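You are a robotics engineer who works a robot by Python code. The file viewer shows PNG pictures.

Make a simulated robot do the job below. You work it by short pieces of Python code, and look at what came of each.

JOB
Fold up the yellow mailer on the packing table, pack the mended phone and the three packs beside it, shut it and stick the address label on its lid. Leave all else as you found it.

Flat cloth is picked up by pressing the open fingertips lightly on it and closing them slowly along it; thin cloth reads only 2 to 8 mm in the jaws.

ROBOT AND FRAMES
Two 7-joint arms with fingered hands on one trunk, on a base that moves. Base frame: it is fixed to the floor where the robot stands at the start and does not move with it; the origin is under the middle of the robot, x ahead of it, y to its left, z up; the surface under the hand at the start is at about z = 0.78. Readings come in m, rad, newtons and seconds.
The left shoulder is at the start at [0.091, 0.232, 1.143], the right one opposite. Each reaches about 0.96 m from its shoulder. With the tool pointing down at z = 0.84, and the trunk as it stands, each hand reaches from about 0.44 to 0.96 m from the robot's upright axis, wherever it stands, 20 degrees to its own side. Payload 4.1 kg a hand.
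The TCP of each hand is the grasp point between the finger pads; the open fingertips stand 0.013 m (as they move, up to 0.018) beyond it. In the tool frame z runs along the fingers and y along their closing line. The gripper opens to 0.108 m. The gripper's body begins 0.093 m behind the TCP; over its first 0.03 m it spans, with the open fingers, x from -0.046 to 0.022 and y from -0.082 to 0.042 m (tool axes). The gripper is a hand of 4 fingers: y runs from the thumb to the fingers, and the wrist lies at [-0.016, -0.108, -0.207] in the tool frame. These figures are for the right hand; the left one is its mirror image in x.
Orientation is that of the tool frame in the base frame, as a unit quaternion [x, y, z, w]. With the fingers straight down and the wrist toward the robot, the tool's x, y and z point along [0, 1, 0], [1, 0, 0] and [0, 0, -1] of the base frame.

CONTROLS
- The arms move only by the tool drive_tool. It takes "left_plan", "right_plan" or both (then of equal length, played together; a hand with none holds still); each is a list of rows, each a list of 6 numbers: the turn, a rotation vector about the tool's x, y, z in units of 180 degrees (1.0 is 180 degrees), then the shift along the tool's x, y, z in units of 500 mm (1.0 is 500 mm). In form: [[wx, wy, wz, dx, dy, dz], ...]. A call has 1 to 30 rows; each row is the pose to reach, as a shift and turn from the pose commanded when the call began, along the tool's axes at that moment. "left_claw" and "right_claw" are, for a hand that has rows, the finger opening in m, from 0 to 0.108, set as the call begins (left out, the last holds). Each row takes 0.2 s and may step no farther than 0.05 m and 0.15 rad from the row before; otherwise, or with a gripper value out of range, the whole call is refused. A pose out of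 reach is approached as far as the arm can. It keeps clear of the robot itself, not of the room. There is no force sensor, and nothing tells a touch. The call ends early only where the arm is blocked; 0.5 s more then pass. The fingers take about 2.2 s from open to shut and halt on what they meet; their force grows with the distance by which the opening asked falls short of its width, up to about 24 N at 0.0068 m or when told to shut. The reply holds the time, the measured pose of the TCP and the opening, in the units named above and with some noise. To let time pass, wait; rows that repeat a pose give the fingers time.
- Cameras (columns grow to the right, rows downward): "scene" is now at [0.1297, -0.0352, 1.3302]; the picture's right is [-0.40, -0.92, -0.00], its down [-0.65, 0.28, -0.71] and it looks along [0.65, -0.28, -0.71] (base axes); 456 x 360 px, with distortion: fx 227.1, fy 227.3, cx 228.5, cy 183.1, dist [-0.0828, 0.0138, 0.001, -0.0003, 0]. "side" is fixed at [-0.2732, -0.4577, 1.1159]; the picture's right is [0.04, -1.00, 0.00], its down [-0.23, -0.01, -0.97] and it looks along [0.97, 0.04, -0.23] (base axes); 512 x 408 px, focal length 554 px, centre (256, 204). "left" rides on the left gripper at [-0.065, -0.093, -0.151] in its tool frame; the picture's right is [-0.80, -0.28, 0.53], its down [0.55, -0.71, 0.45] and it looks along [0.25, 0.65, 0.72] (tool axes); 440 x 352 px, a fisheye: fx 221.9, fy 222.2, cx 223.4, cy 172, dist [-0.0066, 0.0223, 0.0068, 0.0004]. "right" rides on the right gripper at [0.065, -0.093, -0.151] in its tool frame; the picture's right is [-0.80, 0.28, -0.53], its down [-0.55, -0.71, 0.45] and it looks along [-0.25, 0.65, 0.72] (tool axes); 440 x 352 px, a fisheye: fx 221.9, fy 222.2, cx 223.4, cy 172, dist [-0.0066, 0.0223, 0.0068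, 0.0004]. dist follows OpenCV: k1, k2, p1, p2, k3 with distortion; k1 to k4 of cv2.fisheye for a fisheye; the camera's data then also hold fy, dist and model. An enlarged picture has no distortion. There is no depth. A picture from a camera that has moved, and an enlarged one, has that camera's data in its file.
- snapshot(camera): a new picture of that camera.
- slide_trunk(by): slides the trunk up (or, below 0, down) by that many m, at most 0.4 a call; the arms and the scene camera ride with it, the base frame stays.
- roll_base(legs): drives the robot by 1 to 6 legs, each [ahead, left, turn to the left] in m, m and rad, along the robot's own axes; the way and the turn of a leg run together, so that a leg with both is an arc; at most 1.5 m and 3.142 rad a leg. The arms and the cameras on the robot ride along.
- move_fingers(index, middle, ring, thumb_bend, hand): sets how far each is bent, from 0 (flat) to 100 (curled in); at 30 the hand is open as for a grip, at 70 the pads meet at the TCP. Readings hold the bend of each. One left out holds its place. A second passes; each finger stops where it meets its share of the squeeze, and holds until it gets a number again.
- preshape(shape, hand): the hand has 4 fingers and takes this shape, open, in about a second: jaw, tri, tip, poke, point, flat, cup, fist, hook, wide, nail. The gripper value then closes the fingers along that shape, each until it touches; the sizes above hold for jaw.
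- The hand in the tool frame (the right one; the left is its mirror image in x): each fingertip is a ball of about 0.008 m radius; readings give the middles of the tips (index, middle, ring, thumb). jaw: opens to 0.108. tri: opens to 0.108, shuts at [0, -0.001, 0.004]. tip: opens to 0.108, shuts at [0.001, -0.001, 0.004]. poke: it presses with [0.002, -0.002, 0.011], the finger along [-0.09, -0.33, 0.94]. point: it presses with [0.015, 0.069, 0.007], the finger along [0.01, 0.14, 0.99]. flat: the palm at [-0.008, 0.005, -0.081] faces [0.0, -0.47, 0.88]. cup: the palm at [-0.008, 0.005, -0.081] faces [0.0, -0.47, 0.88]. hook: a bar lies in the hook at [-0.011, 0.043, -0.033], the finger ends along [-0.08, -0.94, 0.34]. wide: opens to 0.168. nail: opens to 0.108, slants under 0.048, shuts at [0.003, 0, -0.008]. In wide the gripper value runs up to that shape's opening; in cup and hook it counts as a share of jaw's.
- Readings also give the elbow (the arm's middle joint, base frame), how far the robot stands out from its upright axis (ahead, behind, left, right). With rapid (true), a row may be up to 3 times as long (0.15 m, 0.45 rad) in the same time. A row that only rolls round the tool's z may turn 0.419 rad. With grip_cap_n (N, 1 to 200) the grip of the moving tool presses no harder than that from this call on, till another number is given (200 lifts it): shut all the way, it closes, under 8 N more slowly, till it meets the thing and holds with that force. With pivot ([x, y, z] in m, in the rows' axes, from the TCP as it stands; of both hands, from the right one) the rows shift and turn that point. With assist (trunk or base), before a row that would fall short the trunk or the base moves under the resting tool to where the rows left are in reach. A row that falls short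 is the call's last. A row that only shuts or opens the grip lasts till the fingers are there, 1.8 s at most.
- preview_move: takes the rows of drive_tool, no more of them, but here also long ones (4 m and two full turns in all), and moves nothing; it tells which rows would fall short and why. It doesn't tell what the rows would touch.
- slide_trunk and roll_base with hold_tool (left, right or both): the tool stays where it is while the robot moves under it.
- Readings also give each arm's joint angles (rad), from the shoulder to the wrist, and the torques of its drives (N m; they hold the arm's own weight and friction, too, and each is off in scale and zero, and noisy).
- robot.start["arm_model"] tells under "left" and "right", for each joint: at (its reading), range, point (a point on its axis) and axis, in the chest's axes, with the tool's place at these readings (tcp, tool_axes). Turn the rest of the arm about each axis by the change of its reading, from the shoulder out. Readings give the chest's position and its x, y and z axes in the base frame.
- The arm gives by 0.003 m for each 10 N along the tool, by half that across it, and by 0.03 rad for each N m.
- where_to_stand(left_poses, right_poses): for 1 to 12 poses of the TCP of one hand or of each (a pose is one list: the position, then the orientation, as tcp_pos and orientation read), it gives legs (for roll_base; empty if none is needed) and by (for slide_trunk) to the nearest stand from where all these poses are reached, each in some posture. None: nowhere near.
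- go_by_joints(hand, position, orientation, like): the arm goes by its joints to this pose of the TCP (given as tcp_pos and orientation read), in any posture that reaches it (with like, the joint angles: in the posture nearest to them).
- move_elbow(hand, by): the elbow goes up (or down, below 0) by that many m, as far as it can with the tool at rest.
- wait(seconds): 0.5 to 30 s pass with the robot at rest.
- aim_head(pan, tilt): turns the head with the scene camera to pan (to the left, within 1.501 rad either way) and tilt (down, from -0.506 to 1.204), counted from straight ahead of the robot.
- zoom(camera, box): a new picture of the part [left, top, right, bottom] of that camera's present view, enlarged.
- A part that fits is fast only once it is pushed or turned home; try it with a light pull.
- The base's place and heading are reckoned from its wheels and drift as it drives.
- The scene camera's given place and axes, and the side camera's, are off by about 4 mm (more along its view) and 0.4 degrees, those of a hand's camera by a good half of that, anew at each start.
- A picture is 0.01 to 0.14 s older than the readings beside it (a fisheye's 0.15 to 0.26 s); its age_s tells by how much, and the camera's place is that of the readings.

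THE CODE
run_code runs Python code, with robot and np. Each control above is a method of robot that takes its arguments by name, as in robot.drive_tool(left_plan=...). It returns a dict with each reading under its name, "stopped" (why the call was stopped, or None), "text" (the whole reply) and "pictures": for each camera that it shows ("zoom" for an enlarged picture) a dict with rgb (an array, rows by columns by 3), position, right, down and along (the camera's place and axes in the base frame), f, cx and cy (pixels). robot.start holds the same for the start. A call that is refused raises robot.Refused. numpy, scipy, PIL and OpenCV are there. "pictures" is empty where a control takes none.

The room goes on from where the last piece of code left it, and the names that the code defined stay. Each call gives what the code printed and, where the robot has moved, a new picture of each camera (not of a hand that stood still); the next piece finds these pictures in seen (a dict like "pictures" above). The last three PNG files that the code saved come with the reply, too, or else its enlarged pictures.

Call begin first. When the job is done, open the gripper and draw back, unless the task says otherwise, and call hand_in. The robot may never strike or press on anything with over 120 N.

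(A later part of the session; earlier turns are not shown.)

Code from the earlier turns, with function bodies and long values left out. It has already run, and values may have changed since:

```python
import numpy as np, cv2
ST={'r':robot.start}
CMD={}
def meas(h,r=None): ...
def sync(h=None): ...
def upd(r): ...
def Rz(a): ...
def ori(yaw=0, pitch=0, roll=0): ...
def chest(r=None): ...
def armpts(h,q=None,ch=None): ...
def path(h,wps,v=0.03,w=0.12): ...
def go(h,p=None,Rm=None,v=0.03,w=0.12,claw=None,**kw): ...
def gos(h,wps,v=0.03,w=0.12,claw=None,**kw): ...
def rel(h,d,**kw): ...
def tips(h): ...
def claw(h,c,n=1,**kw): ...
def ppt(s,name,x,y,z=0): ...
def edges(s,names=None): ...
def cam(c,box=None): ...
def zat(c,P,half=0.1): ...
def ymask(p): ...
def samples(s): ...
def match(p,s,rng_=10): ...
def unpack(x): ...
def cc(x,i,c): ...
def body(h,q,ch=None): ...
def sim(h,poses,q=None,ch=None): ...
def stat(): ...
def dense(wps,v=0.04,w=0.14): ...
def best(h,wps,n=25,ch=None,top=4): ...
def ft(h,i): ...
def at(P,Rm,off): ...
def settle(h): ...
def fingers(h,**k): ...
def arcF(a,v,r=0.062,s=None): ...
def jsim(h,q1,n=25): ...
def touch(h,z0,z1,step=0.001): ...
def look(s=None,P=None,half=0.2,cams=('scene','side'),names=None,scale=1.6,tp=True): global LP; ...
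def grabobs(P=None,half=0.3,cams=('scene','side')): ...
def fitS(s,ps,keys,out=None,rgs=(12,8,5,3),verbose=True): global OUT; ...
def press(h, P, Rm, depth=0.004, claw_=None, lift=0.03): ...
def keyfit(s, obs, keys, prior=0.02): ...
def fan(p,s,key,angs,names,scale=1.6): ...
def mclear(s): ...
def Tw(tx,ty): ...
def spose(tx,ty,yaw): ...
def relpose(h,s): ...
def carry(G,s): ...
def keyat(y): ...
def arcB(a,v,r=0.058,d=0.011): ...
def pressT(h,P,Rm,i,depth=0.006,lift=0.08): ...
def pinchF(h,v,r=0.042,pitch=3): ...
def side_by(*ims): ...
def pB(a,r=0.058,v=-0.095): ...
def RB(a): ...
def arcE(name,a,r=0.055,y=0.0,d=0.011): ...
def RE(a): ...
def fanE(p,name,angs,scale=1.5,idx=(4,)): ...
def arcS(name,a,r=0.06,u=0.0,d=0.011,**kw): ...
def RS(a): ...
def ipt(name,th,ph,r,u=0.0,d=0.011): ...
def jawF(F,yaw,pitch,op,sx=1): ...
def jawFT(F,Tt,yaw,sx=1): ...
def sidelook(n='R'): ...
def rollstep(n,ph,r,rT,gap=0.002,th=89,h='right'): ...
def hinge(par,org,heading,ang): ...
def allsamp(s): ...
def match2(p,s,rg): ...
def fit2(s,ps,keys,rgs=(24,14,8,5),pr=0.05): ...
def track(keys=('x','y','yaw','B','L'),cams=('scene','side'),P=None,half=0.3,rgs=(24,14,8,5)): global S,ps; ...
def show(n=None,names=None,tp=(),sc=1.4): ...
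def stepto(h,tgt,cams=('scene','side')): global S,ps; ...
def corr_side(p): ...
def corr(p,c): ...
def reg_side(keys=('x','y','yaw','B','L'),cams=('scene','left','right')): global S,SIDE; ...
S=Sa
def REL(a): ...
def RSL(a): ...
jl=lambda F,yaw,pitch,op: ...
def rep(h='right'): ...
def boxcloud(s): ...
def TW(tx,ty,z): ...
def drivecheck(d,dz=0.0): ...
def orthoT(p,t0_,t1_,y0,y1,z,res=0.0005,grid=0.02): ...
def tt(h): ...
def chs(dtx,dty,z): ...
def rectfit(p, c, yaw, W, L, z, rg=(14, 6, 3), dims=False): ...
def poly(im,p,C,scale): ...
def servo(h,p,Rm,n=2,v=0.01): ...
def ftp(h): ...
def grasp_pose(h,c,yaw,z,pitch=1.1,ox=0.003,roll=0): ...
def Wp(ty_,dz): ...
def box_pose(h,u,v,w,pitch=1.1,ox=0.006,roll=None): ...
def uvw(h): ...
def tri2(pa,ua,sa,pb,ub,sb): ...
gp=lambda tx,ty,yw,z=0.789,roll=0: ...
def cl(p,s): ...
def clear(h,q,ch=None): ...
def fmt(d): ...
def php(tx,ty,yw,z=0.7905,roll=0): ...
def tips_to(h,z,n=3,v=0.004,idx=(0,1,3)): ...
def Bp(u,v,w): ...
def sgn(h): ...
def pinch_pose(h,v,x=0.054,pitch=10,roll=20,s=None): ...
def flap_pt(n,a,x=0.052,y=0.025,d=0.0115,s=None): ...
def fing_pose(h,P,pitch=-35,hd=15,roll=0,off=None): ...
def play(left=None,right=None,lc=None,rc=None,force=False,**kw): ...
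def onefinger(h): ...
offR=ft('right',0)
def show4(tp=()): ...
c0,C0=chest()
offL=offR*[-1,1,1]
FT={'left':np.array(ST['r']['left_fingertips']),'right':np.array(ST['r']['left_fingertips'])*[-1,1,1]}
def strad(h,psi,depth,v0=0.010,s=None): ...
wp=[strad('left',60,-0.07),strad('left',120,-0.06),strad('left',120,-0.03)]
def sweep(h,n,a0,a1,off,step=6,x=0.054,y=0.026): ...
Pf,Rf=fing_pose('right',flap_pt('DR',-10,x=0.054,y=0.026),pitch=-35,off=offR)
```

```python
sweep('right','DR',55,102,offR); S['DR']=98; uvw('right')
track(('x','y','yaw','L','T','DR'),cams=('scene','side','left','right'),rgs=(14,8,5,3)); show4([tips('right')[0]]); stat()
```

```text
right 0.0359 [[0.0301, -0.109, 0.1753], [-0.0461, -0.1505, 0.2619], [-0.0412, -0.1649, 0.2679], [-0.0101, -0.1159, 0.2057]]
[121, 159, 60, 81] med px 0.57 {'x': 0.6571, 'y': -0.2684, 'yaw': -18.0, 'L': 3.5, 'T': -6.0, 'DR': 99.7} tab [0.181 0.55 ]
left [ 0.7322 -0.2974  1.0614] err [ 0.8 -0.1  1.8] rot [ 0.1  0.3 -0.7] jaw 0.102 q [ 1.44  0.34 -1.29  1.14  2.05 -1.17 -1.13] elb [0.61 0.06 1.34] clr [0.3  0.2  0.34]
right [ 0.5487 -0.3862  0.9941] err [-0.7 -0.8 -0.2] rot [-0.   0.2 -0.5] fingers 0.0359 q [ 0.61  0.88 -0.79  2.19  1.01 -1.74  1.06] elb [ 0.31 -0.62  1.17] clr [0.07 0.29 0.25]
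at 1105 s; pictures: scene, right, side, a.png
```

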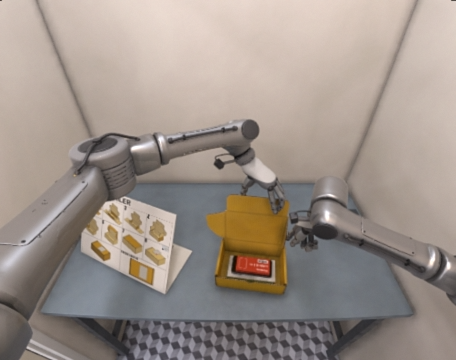

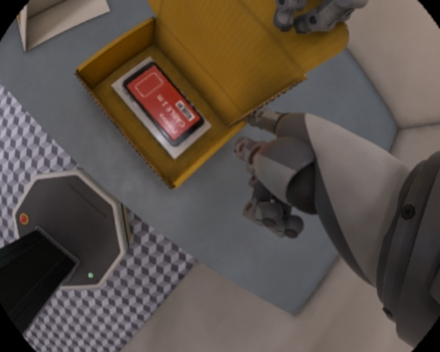

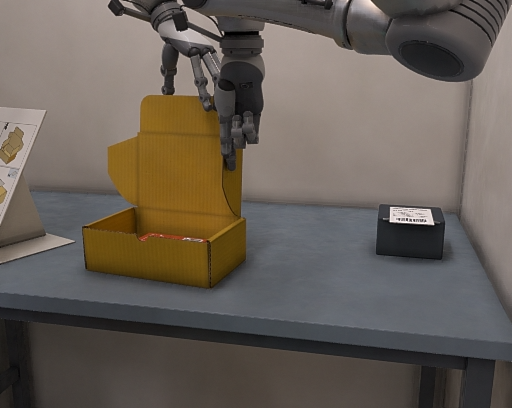

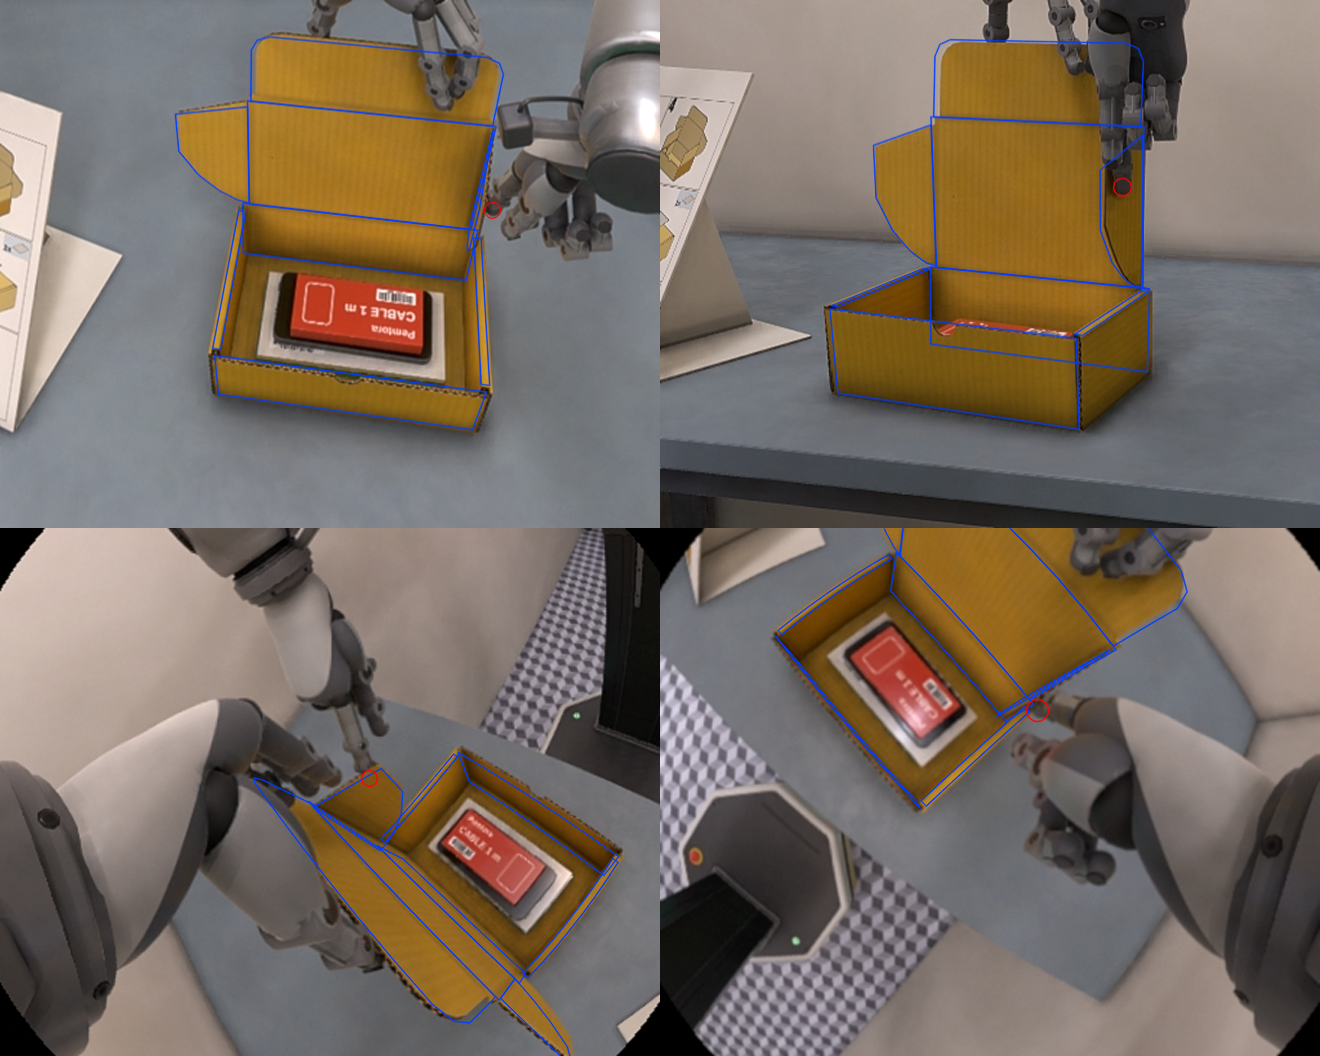

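```python
sweep('right','DR',102,40,offR,step=10); rel('right',Rz(S['yaw'])@np.array([0,-0.02,0.09]),v=0.02)
go('left',*strad('left',120,0.012),v=0.005,w=0.06); go('left',*strad('left',120,-0.06),v=0.02)
S['DR']=60; track(('x','y','yaw','L','T','DR','DL'),cams=('scene','side','left','right'),rgs=(14,8,5,3))
Pf,Rf=fing_pose('left',flap_pt('DL',-10,x=0.054,y=0.026),pitch=-35,off=offL)
gos('left',[(strad('left',60,-0.08)[0],ori(S['yaw']-60,-10)),(Pf+[0,0,0.15],Rf)],v=0.03,w=0.13)
upd(robot.preshape(shape='flat',hand='left')); fingers('left',middle=95,ring=95); upd(robot.preshape(shape='jaw',hand='right')); sync()
wp=[strad('right',60,-0.09),strad('right',120,-0.06),strad('right',120,-0.03)]
d=sim('right',path('right',wp+[strad('right',120,0.014),strad('right',108,0.016)])); print(fmt(d),armpts('right',d['q'])[3].round(2)); stat()
show4()
```

```text
[124, 177, 79, 125] med px 0.55 {'x': 0.656, 'y': -0.2689, 'yaw': -17.4, 'L': 3.3, 'T': -6.9, 'DR': 69.6, 'DL': -2.8} tab [0.18 0.55]
err 0.000 lim 0.279 wall 0.036 board 0.227 table 0.338 q6min 1.32 q [ 0.96  0.65 -0.74  1.59  1.62 -1.41 -0.83] [ 0.44 -0.55  1.22]
left [ 0.7224 -0.0848  1.1457] err [0. 0. 0.] rot [0. 0. 0.] fingers 0.0334 q [ 1.88  0.79 -1.89  1.78  1.89 -1.05  0.8 ] elb [0.59 0.19 1.52] clr [0.21 0.16 0.4 ]
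right [ 0.5549 -0.4603  1.0871] err [0. 0. 0.] rot [0. 0. 0.] jaw 0.1036 q [ 0.73  1.1  -0.67  2.17  1.33 -1.75  0.95] elb [ 0.3  -0.67  1.26] clr [0.03 0.31 0.34]
at 1120 s; pictures: scene, right, left, side, a.png
```

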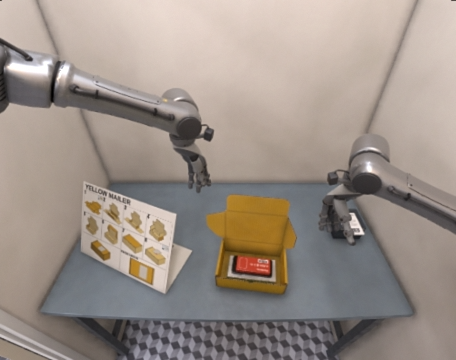

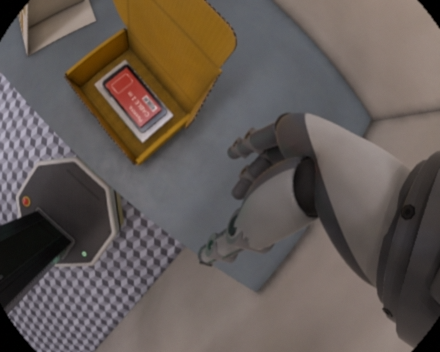

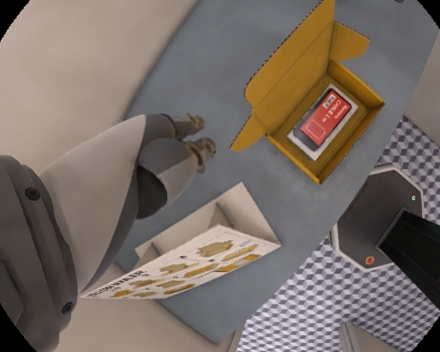

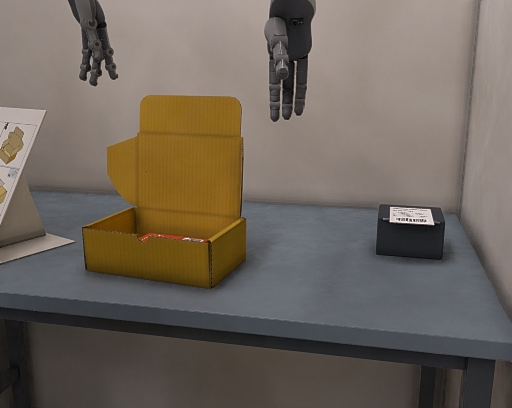

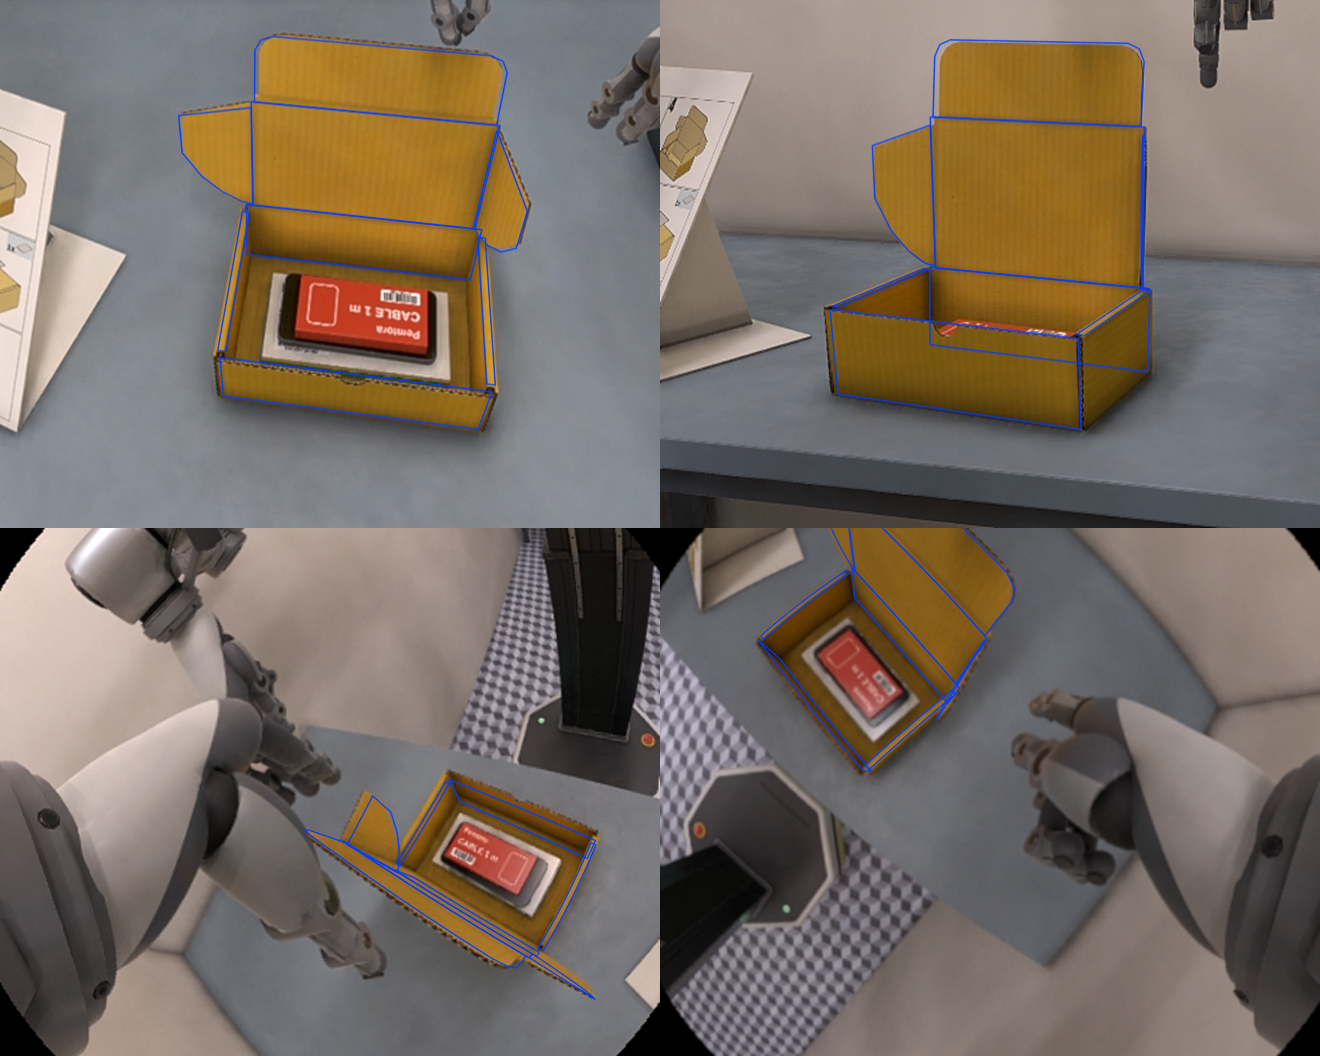

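```python
upd(robot.move_elbow(hand='right',by=-0.04)); sync('right')
gos('right',wp,v=0.025,w=0.13); stat(); ftp('right'); ftp('left')
FT['right']=np.array(ST['r']['right_fingertips']); offL=ft('left',0)
go('right',*strad('right',120,0.014),v=0.01); go('right',*strad('right',108,0.016),v=0.005,w=0.04); uvw('right')
Pf,Rf=fing_pose('left',flap_pt('DL',-16,x=0.054,y=0.026),pitch=-35,off=offL)
gos('left',[(Pf+[0,0,0.055],Rf),(Pf,Rf)],v=0.015); stat(); uvw('left')
track(('x','y','yaw','L','T','DL'),cams=('scene','side','left','right'),rgs=(8,5,3)); show4([tips('left')[0]]+list(tips('right')))
```

```text
left [ 0.7228 -0.0838  1.1473] err [0.4 1.  1.6] rot [-0.1  0.   0. ] fingers 0.0331 q [ 1.88  0.79 -1.89  1.78  1.89 -1.05  0.8 ] elb [0.59 0.18 1.53] clr [0.21 0.16 0.4 ]
right [ 0.7342 -0.2923  1.1052] err [-1.6  1.1  0.1] rot [-0.   0.2 -0.2] jaw 0.1065 q [ 1.06  0.62 -0.68  1.49  1.72 -1.59 -1.  ] elb [ 0.47 -0.54  1.25] clr [0.19 0.25 0.39]
0.1065 [[0.0091, 0.0612, 0.0042], [-0.0099, 0.0613, 0.0046], [-0.0269, 0.0624, -0.0005], [-0.007, -0.0611, 0.002]]
0.0331 [[-0.012, 0.1014, -0.0226], [0.0103, -0.0208, -0.0249], [0.0255, -0.0238, -0.0322], [-0.0137, 0.0541, -0.0298]]
right 0.1065 [[0.0488, 0.0603, 0.2702], [0.0667, 0.0664, 0.2699], [0.0825, 0.0728, 0.275], [0.1036, -0.052, 0.2721]]
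left [ 0.7344 -0.0893  0.9965] err [ 3.   0.4 -0.4] rot [-0.2  0.2 -0. ] fingers 0.0341 q [ 1.66  0.64 -1.98  1.65  1.7  -0.87  0.85] elb [0.62 0.15 1.43] clr [0.24 0.07 0.25]
right [ 0.7316 -0.2876  1.0588] err [1.8 0.2 0.3] rot [0.2 0.  0.4] jaw 0.0993 q [ 0.94  0.63 -0.7   1.59  1.58 -1.44 -0.83] elb [ 0.44 -0.54  1.21] clr [0.17 0.23 0.34]
left 0.0341 [[0.1109, 0.1581, 0.1729], [0.0439, 0.2007, 0.2626], [0.0459, 0.2156, 0.2681], [0.076, 0.166, 0.2066]]
[135, 191, 96, 69] med px 0.63 {'x': 0.6561, 'y': -0.2689, 'yaw': -17.3, 'L': 3.9, 'T': -5.1, 'DL': -5.2} tab [0.18 0.55]
at 1133 s; pictures: scene, right, left, side, a.png
```

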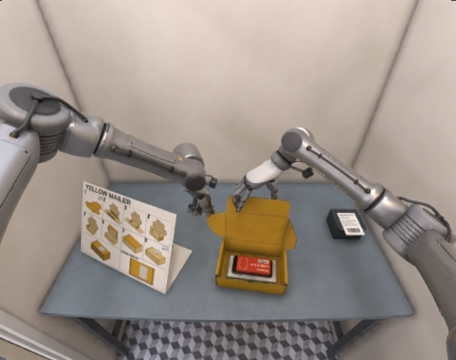

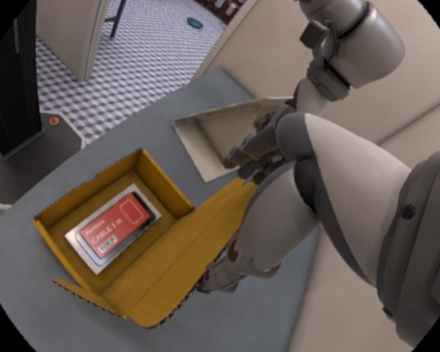

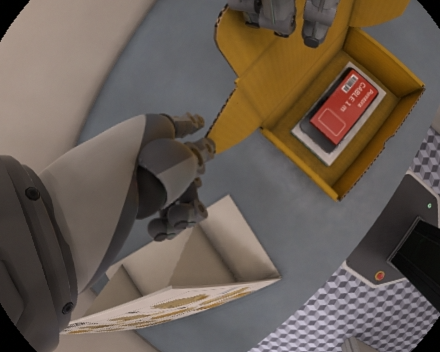

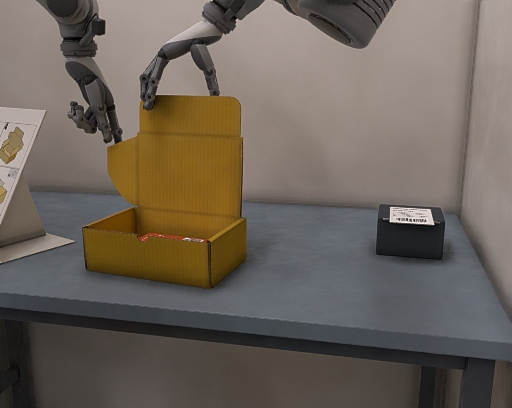

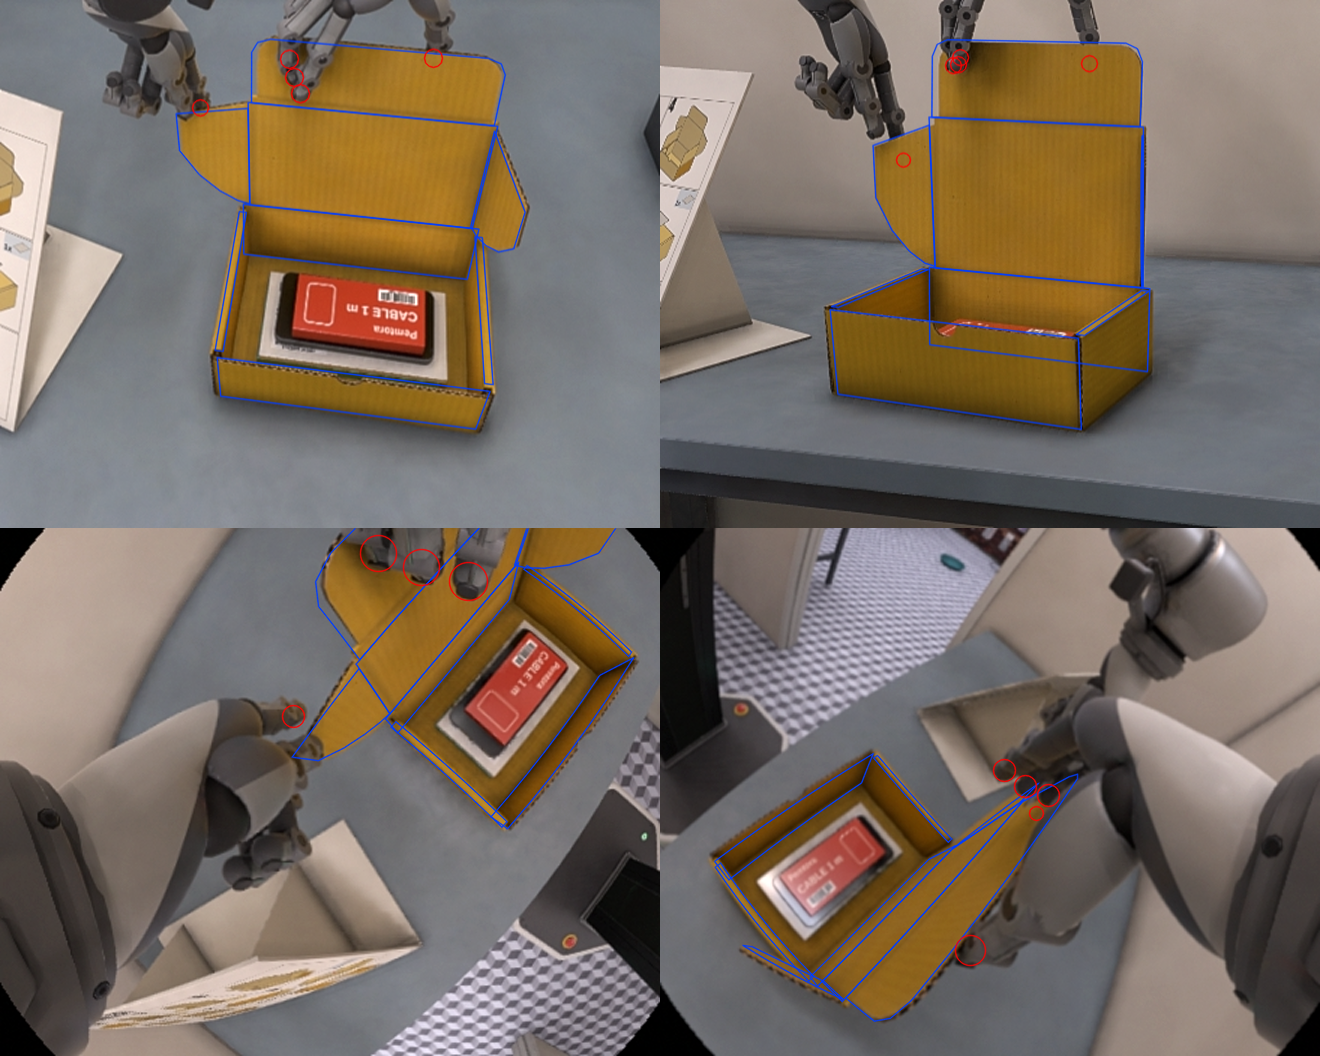

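```python
sweep('left','DL',-16,55,offL); S['DL']=52; uvw('left')
track(('x','y','yaw','L','T','DL'),cams=('scene','side','left','right'),rgs=(14,8,5,3))
if abs(S['yaw']+17.3)<3:
    sweep('left','DL',55,100,offL); S['DL']=98; uvw('left')
    track(('x','y','yaw','L','T','DL'),cams=('scene','side','left','right'),rgs=(14,8,5,3))
show4([tips('left')[0]]); stat()
```

```text
left 0.0359 [[0.0512, 0.1496, 0.1763], [-0.0198, 0.1913, 0.2649], [-0.0148, 0.2063, 0.2716], [0.0127, 0.1569, 0.2091]]
[131, 186, 99, 65] med px 0.57 {'x': 0.6556, 'y': -0.2685, 'yaw': -17.4, 'L': 3.6, 'T': -4.7, 'DL': 53.7} tab [0.179 0.55 ]
left 0.0334 [[0.0301, 0.1127, 0.1746], [-0.04, 0.1531, 0.262], [-0.0351, 0.1681, 0.2688], [-0.0058, 0.1186, 0.2073]]
[119, 189, 59, 65] med px 0.66 {'x': 0.655, 'y': -0.2697, 'yaw': -17.2, 'L': 5.1, 'T': -10.7, 'DL': 95.2} tab [0.179 0.549]
left [ 0.6411 -0.1099  0.9952] err [2.2 1.2 0.2] rot [0.2 0.1 0.4] fingers 0.0334 q [ 1.72  0.65 -2.06  1.97  1.43 -0.8   1.28] elb [0.62 0.15 1.46] clr [0.24 0.08 0.25]
right [ 0.7299 -0.2889  1.0585] err [ 0.1 -1.1 -0. ] rot [0.1 0.  0.5] jaw 0.0989 q [ 0.95  0.64 -0.71  1.59  1.6  -1.43 -0.83] elb [ 0.44 -0.54  1.22] clr [0.17 0.23 0.34]
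at 1143 s; pictures: scene, left, side, a.png
```

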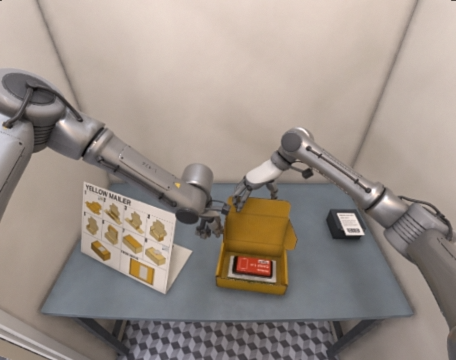

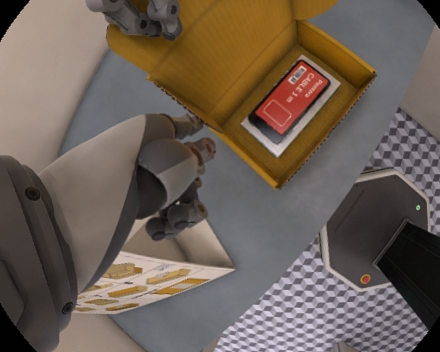

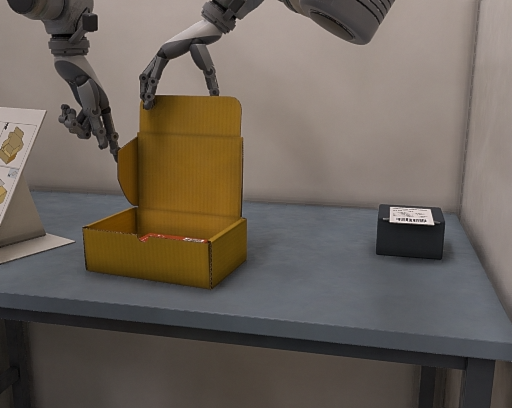

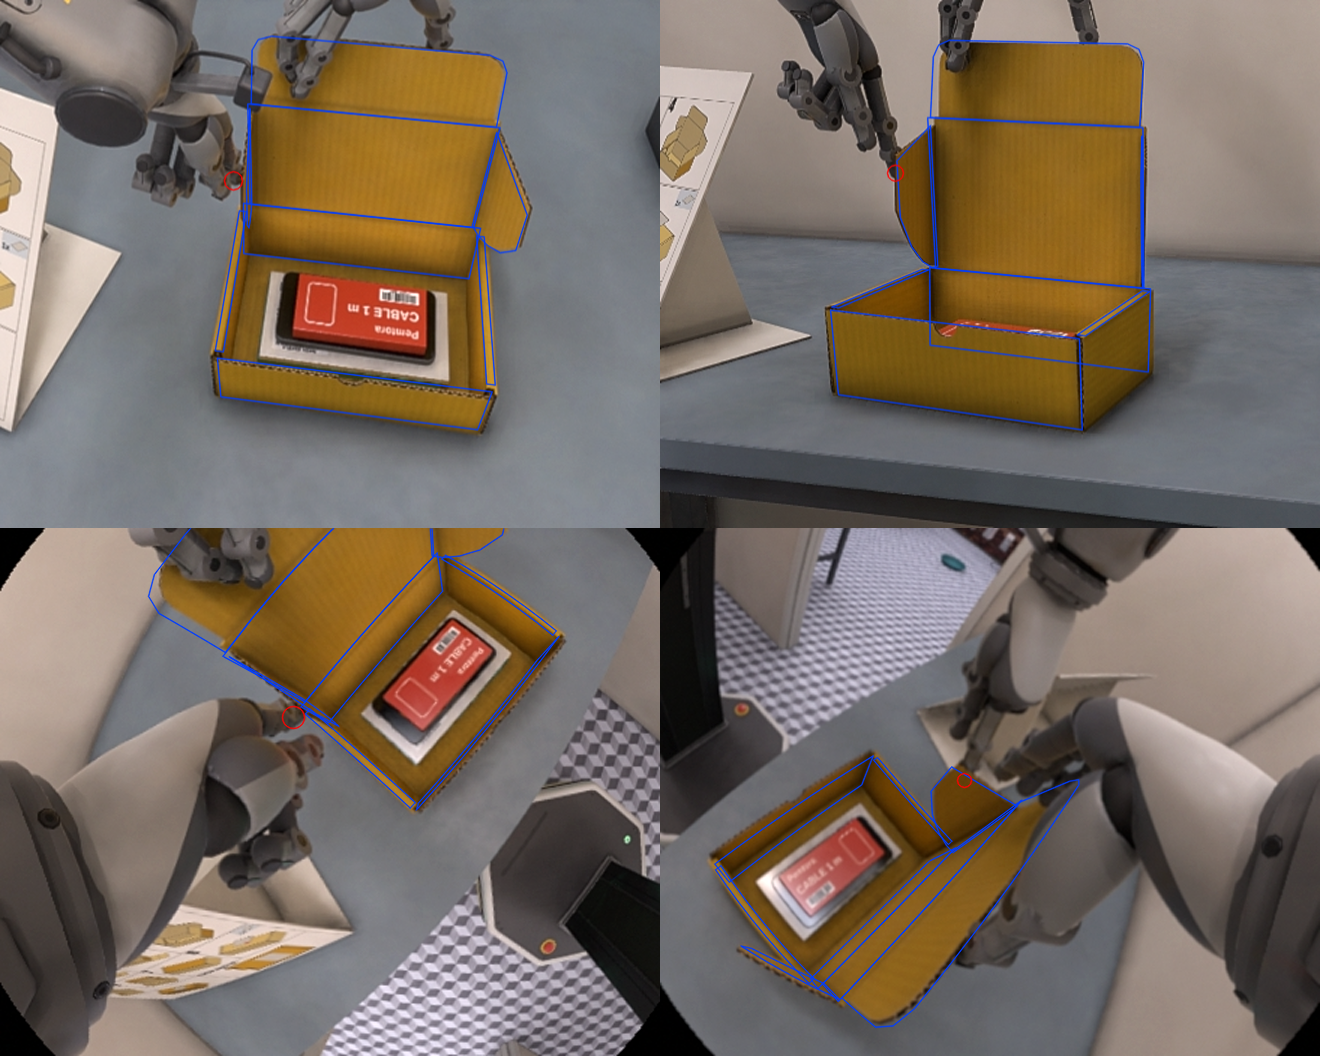

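```python
sweep('left','DL',100,104,offL); sweep('left','DL',104,45,offL,step=10); rel('left',Rz(S['yaw'])@np.array([0.01,0.0,0.12]),v=0.02)
S['L']=3.6; S['T']=-5
go('right',*strad('right',120,0.012),v=0.005,w=0.06); go('right',*strad('right',120,-0.06),v=0.02)
S['DL']=66; track(('x','y','yaw','L','T','DR','DL'),cams=('scene','side','left','right'),rgs=(14,8,5,3)); show4()
c0,C0=chest()
def tuck_pose(L,T_,x=0.053,k=0.88,hd=0,v=0.0):
    s=dict(S); s['L']=L; s['T']=T_; th=s['B']+L-90+T_
    return at(ppt(s,'T',x,v,-0.0015),ori(s['yaw']+hd,5+k*max(th,0)*0.95),[0,0,0.004])
LT=[(4,-5),(10,8),(12,22),(10,40),(7,60),(5,75),(4,86)]
for dtx,z in ((0,1.36),(-0.1,1.36),(-0.1,1.25),(-0.15,1.15)):
    print('--',dtx,z)
    best('right',[tuck_pose(*a_) for a_ in LT],n=16,top=3,ch=chs(dtx,0,z))
```

```text
[126, 170, 122, 94] med px 0.55 {'x': 0.6548, 'y': -0.2695, 'yaw': -18.0, 'L': 3.2, 'T': -2.7, 'DR': 69.9, 'DL': 70.5} tab [0.178 0.549]
-- 0 1.36
right q0 [ 0.83  0.59 -0.98  1.97  0.31 -1.66  1.36] elb [ 0.42 -0.53  1.16] err 0.000 lim 0.313 wall 0.163 board 0.201 table 0.108 q6min 1.61 q [ 0.6   0.51 -1.52  1.5  -1.28 -1.69  2.06]
right q0 [ 0.52 -0.06 -0.34  1.83 -0.28 -1.69  0.54] elb [ 0.36 -0.32  1.04] err 0.000 lim 0.314 wall 0.255 board 0.201 table 0.109 q6min 0.80 q [ 0.1   0.25 -0.73  1.49 -1.93 -1.02  2.08]
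right q0 [ 0.53 -0.01 -0.38  1.84 -0.23 -1.71  0.6 ] elb [ 0.36 -0.34  1.04] err 0.000 lim 0.299 wall 0.246 board 0.201 table 0.109 q6min 0.88 q [ 0.13  0.28 -0.78  1.49 -1.88 -1.07  2.07]
-- -0.1 1.36
right q0 [ 0.88  0.43 -0.81  1.58  0.28 -1.49  1.11] elb [ 0.35 -0.46  1.16] err 0.000 lim 0.513 wall 0.202 board 0.201 table 0.109 q6min 1.26 q [ 0.58  0.41 -1.22  1.23 -1.39 -1.38  2.16]
right q0 [ 0.98  0.55 -1.02  1.61  0.41 -1.43  1.29] elb [ 0.36 -0.49  1.2 ] err 0.000 lim 0.489 wall 0.181 board 0.201 table 0.109 q6min 1.40 q [ 0.69  0.44 -1.43  1.24 -1.21 -1.52  2.2 ]
right q0 [ 0.76  0.18 -0.49  1.52  0.02 -1.54  0.8 ] elb [ 0.33 -0.38  1.1 ] err 0.000 lim 0.469 wall 0.250 board 0.201 table 0.109 q6min 0.96 q [ 0.4   0.3  -0.87  1.22 -1.7  -1.13  2.16]
-- -0.1 1.25
right q0 [ 1.15  0.63 -0.98  1.71  0.6  -1.56  1.29] elb [ 0.38 -0.51  1.16] err 0.000 lim 0.401 wall 0.167 board 0.201 table 0.108 q6min 1.56 q [ 0.86  0.58 -1.49  1.57 -1.03 -1.61  2.01]
right q0 [ 1.17  0.64 -1.01  1.71  0.62 -1.55  1.31] elb [ 0.38 -0.51  1.17] err 0.000 lim 0.381 wall 0.166 board 0.201 table 0.108 q6min 1.55 q [ 0.88  0.59 -1.52  1.57 -1.01 -1.63  2.02]
right q0 [ 1.1   0.56 -0.88  1.69  0.53 -1.62  1.2 ] elb [ 0.38 -0.49  1.14] err 0.000 lim 0.374 wall 0.173 board 0.201 table 0.108 q6min 1.50 q [ 0.79  0.57 -1.39  1.56 -1.1  -1.53  1.96]
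-- -0.15 1.15
right q0 [ 1.38  0.62 -0.97  1.49  0.78 -1.54  1.17] elb [ 0.36 -0.47  1.14] err 0.000 lim 0.439 wall 0.172 board 0.201 table 0.108 q6min 1.52 q [ 1.03  0.64 -1.44  1.64 -0.86 -1.54  1.93]
right q0 [ 1.33  0.57 -0.88  1.47  0.71 -1.59  1.11] elb [ 0.36 -0.46  1.12] err 0.000 lim 0.399 wall 0.176 board 0.201 table 0.108 q6min 1.47 q [ 0.97  0.63 -1.34  1.63 -0.92 -1.48  1.88]
right q0 [ 1.33  0.56 -0.87  1.47  0.7  -1.59  1.11] elb [ 0.36 -0.46  1.12] err 0.000 lim 0.393 wall 0.177 board 0.201 table 0.108 q6min 1.46 q [ 0.96  0.62 -1.33  1.63 -0.92 -1.47  1.87]
at 1152 s; pictures: scene, right, left, side, a.png
```

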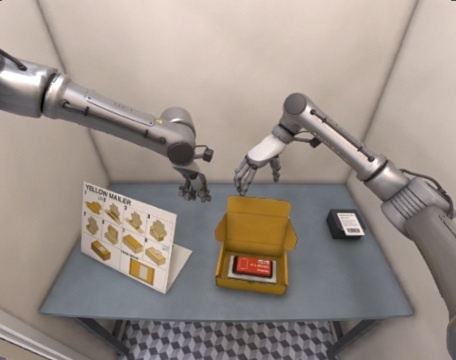

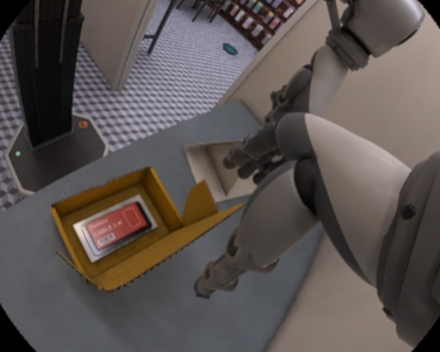

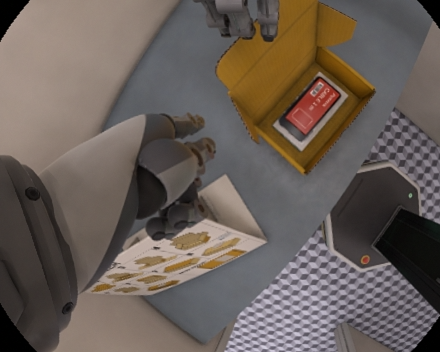

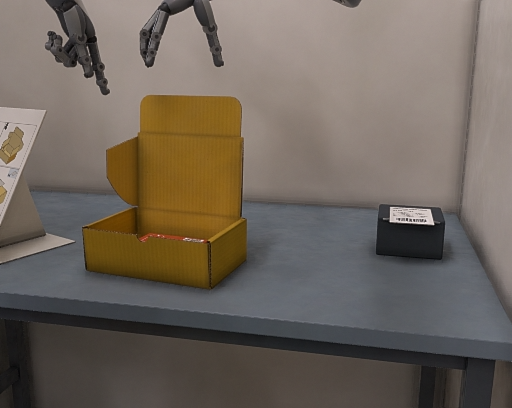

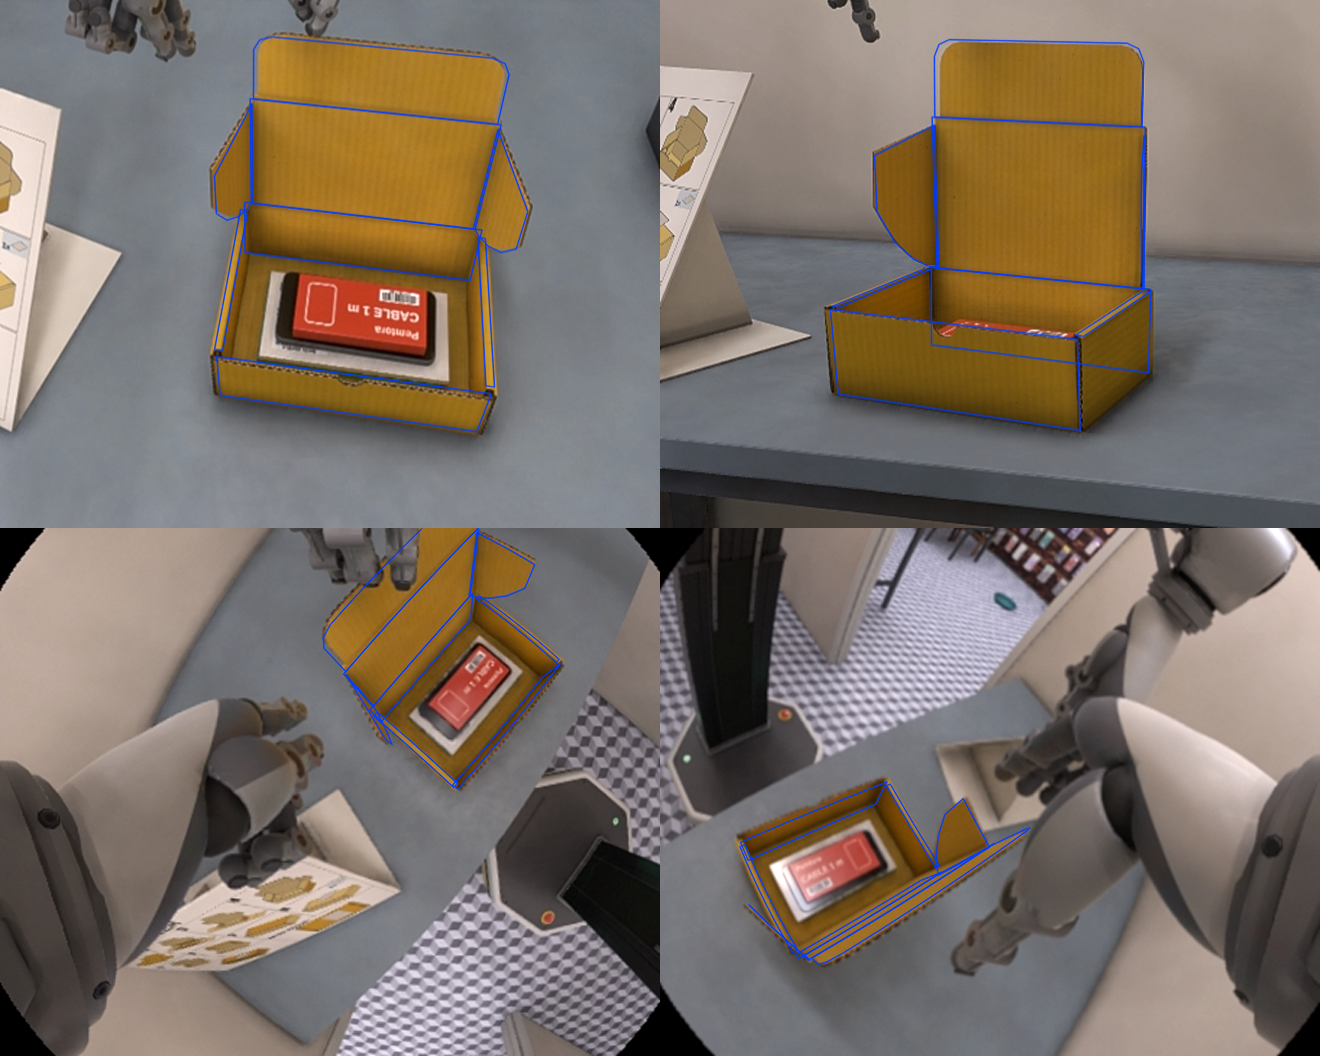

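```python
rel('left',Rz(S['yaw'])@np.array([0.02,0.045,0.04]))
L0,T0=S['L'],S['T']
gos('right',[strad('right',60,-0.07),tuck_pose(L0,T0,x=0.125)],v=0.025,w=0.13,claw=0.045); stat()
P_,R_=tuck_pose(L0,T0,x=0.09); dl=servo('right',P_,R_,n=1)
P_,R_=tuck_pose(L0,T0); go('right',P_+dl,R_,v=0.01); claw('right',0.0,4,grip_cap_n=15); uvw('right'); ftp('right')
def tuck_go(LTs,**k): return gos('right',[(tuck_pose(*a_,**k)[0]+dl,tuck_pose(*a_,**k)[1]) for a_ in LTs],v=0.006,w=0.06)
tuck_go([(7,4),(10,12),(11,22),(10,32),(9,42)]); S['L']=9; S['T']=42; uvw('right')
track(('x','y','yaw','L','T'),cams=('scene','side','left','right'),rgs=(14,8,5,3)); show4(list(tips('right')))
```

```text
left [ 0.7192 -0.0415  1.157 ] err [ 4.1  1.3 -0.2] rot [-0.3  0.1 -0.1] fingers 0.0334 q [ 1.9   0.9  -1.92  1.86  1.89 -1.04  0.77] elb [0.58 0.22 1.54] clr [0.18 0.15 0.41]
right [ 0.7446 -0.2974  1.1329] err [ 0.8  1.  -0.1] rot [ 0.1  0.1 -0. ] jaw 0.0448 q [ 0.88  0.54 -0.82  2.01  0.37 -1.82  1.25] elb [ 0.43 -0.52  1.17] clr [0.2  0.27 0.31]
right 0.0002 [[0.0924, 0.0089, 0.2741], [0.0924, -0.0092, 0.2751], [0.0918, -0.028, 0.2772], [0.0785, 0.0011, 0.2731]]
0.0002 [[0.0089, 0.0032, 0.0038], [-0.0092, 0.0032, 0.0028], [-0.028, 0.0027, 0.0008], [0.0012, -0.0108, 0.0036]]
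right 0.0005 [[0.0322, 0.0088, 0.2668], [0.031, -0.0089, 0.2677], [0.0299, -0.0278, 0.2694], [0.0201, 0.0017, 0.2587]]
[82, 122, 152, 38] med px 0.45 {'x': 0.6546, 'y': -0.2692, 'yaw': -18.0, 'L': 14.0, 'T': 24.8} tab [0.178 0.549]
at 1167 s; pictures: scene, right, left, side, a.png
```

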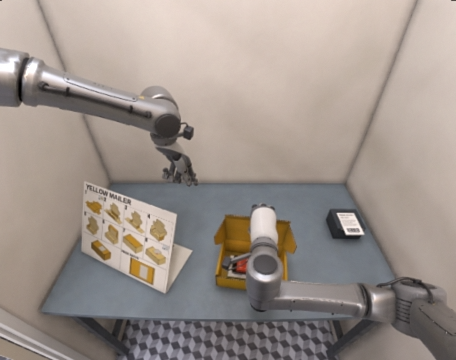

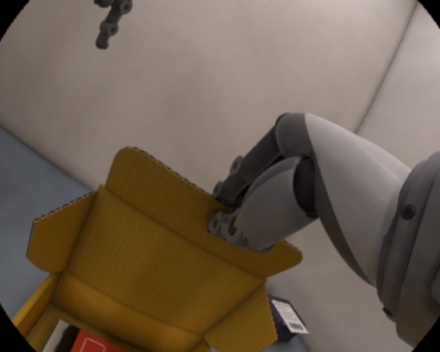

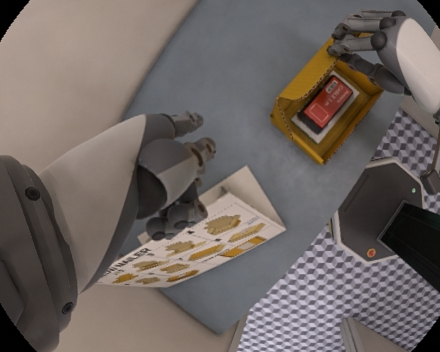

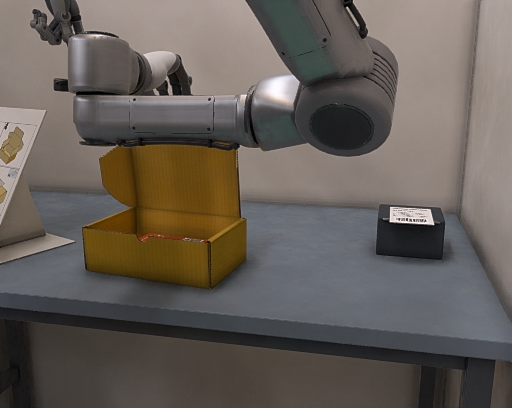

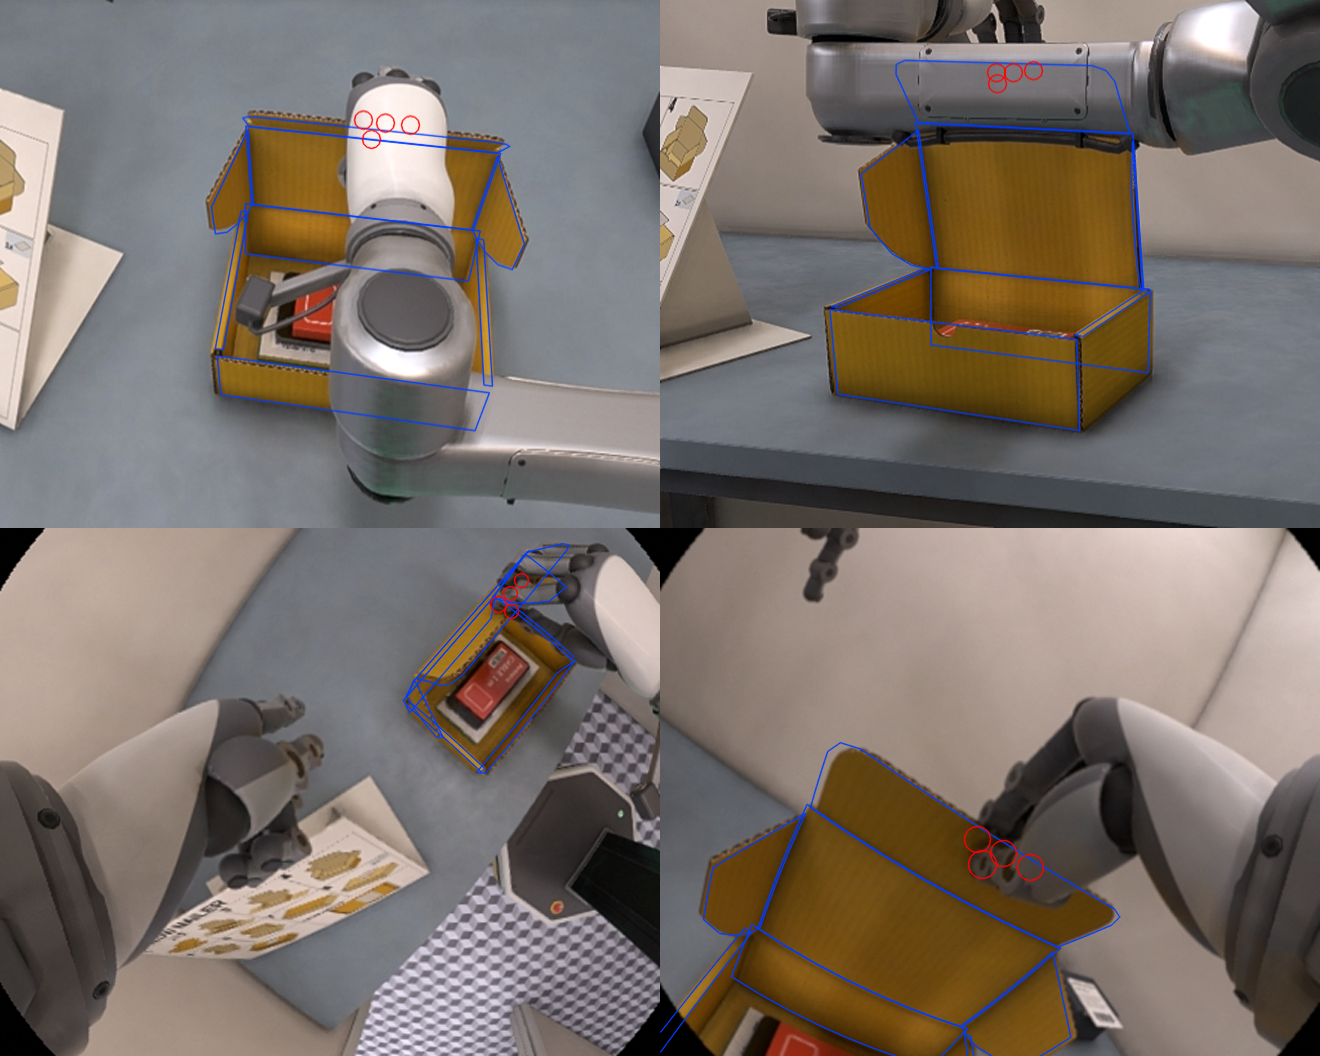

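```python
def tuck_fix(L,T_):
    global dl
    P_,R_=tuck_pose(L,T_); e=P_-meas('right')[0]; dl=dl+np.clip(e,-0.006,0.006); print('e',e.round(4))
tuck_fix(9,42); tuck_go([(8,50),(7,60)]); tuck_fix(7,60); S['L']=8; S['T']=54
track(('x','y','yaw','L','T'),cams=('scene','side','left','right'),rgs=(14,8,5,3))
tuck_go([(6,70),(5,80),(4,88)]); S['L']=5; S['T']=82; uvw('right'); stat()
track(('x','y','yaw','L','T'),cams=('scene','side','left','right'),rgs=(14,8,5,3)); show4(list(tips('right')))
```

```text
e [ 0.0033 -0.0015 -0.0074]
e [-0.0016 -0.      0.0028]
[108, 104, 147, 35] med px 0.56 {'x': 0.6545, 'y': -0.2691, 'yaw': -18.1, 'L': 5.3, 'T': 67.5} tab [0.178 0.549]
right 0.0003 [[0.0309, 0.0096, 0.226], [0.0304, -0.0095, 0.2275], [0.0281, -0.0265, 0.2278], [0.0263, 0.0018, 0.213]]
left [ 0.7176 -0.0415  1.1574] err [2.5 1.3 0.2] rot [-0.2 -0.1 -0.2] fingers 0.0349 q [ 1.9   0.9  -1.92  1.86  1.89 -1.05  0.77] elb [0.58 0.22 1.53] clr [0.18 0.15 0.41]
right [ 0.6798 -0.2764  1.0074] err [0.3 2.4 2.3] rot [-0.2 -0.3  0.3] jaw 0.0003 q [ 0.55  0.49 -1.45  1.46 -1.36 -1.65  2.06] elb [ 0.33 -0.5   1.07] clr [0.2 0.2 0.1]
[122, 85, 157, 37] med px 0.64 {'x': 0.6546, 'y': -0.269, 'yaw': -18.1, 'L': 3.4, 'T': 90.0} tab [0.178 0.549]
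at 1171 s; pictures: scene, right, side, a.png
```

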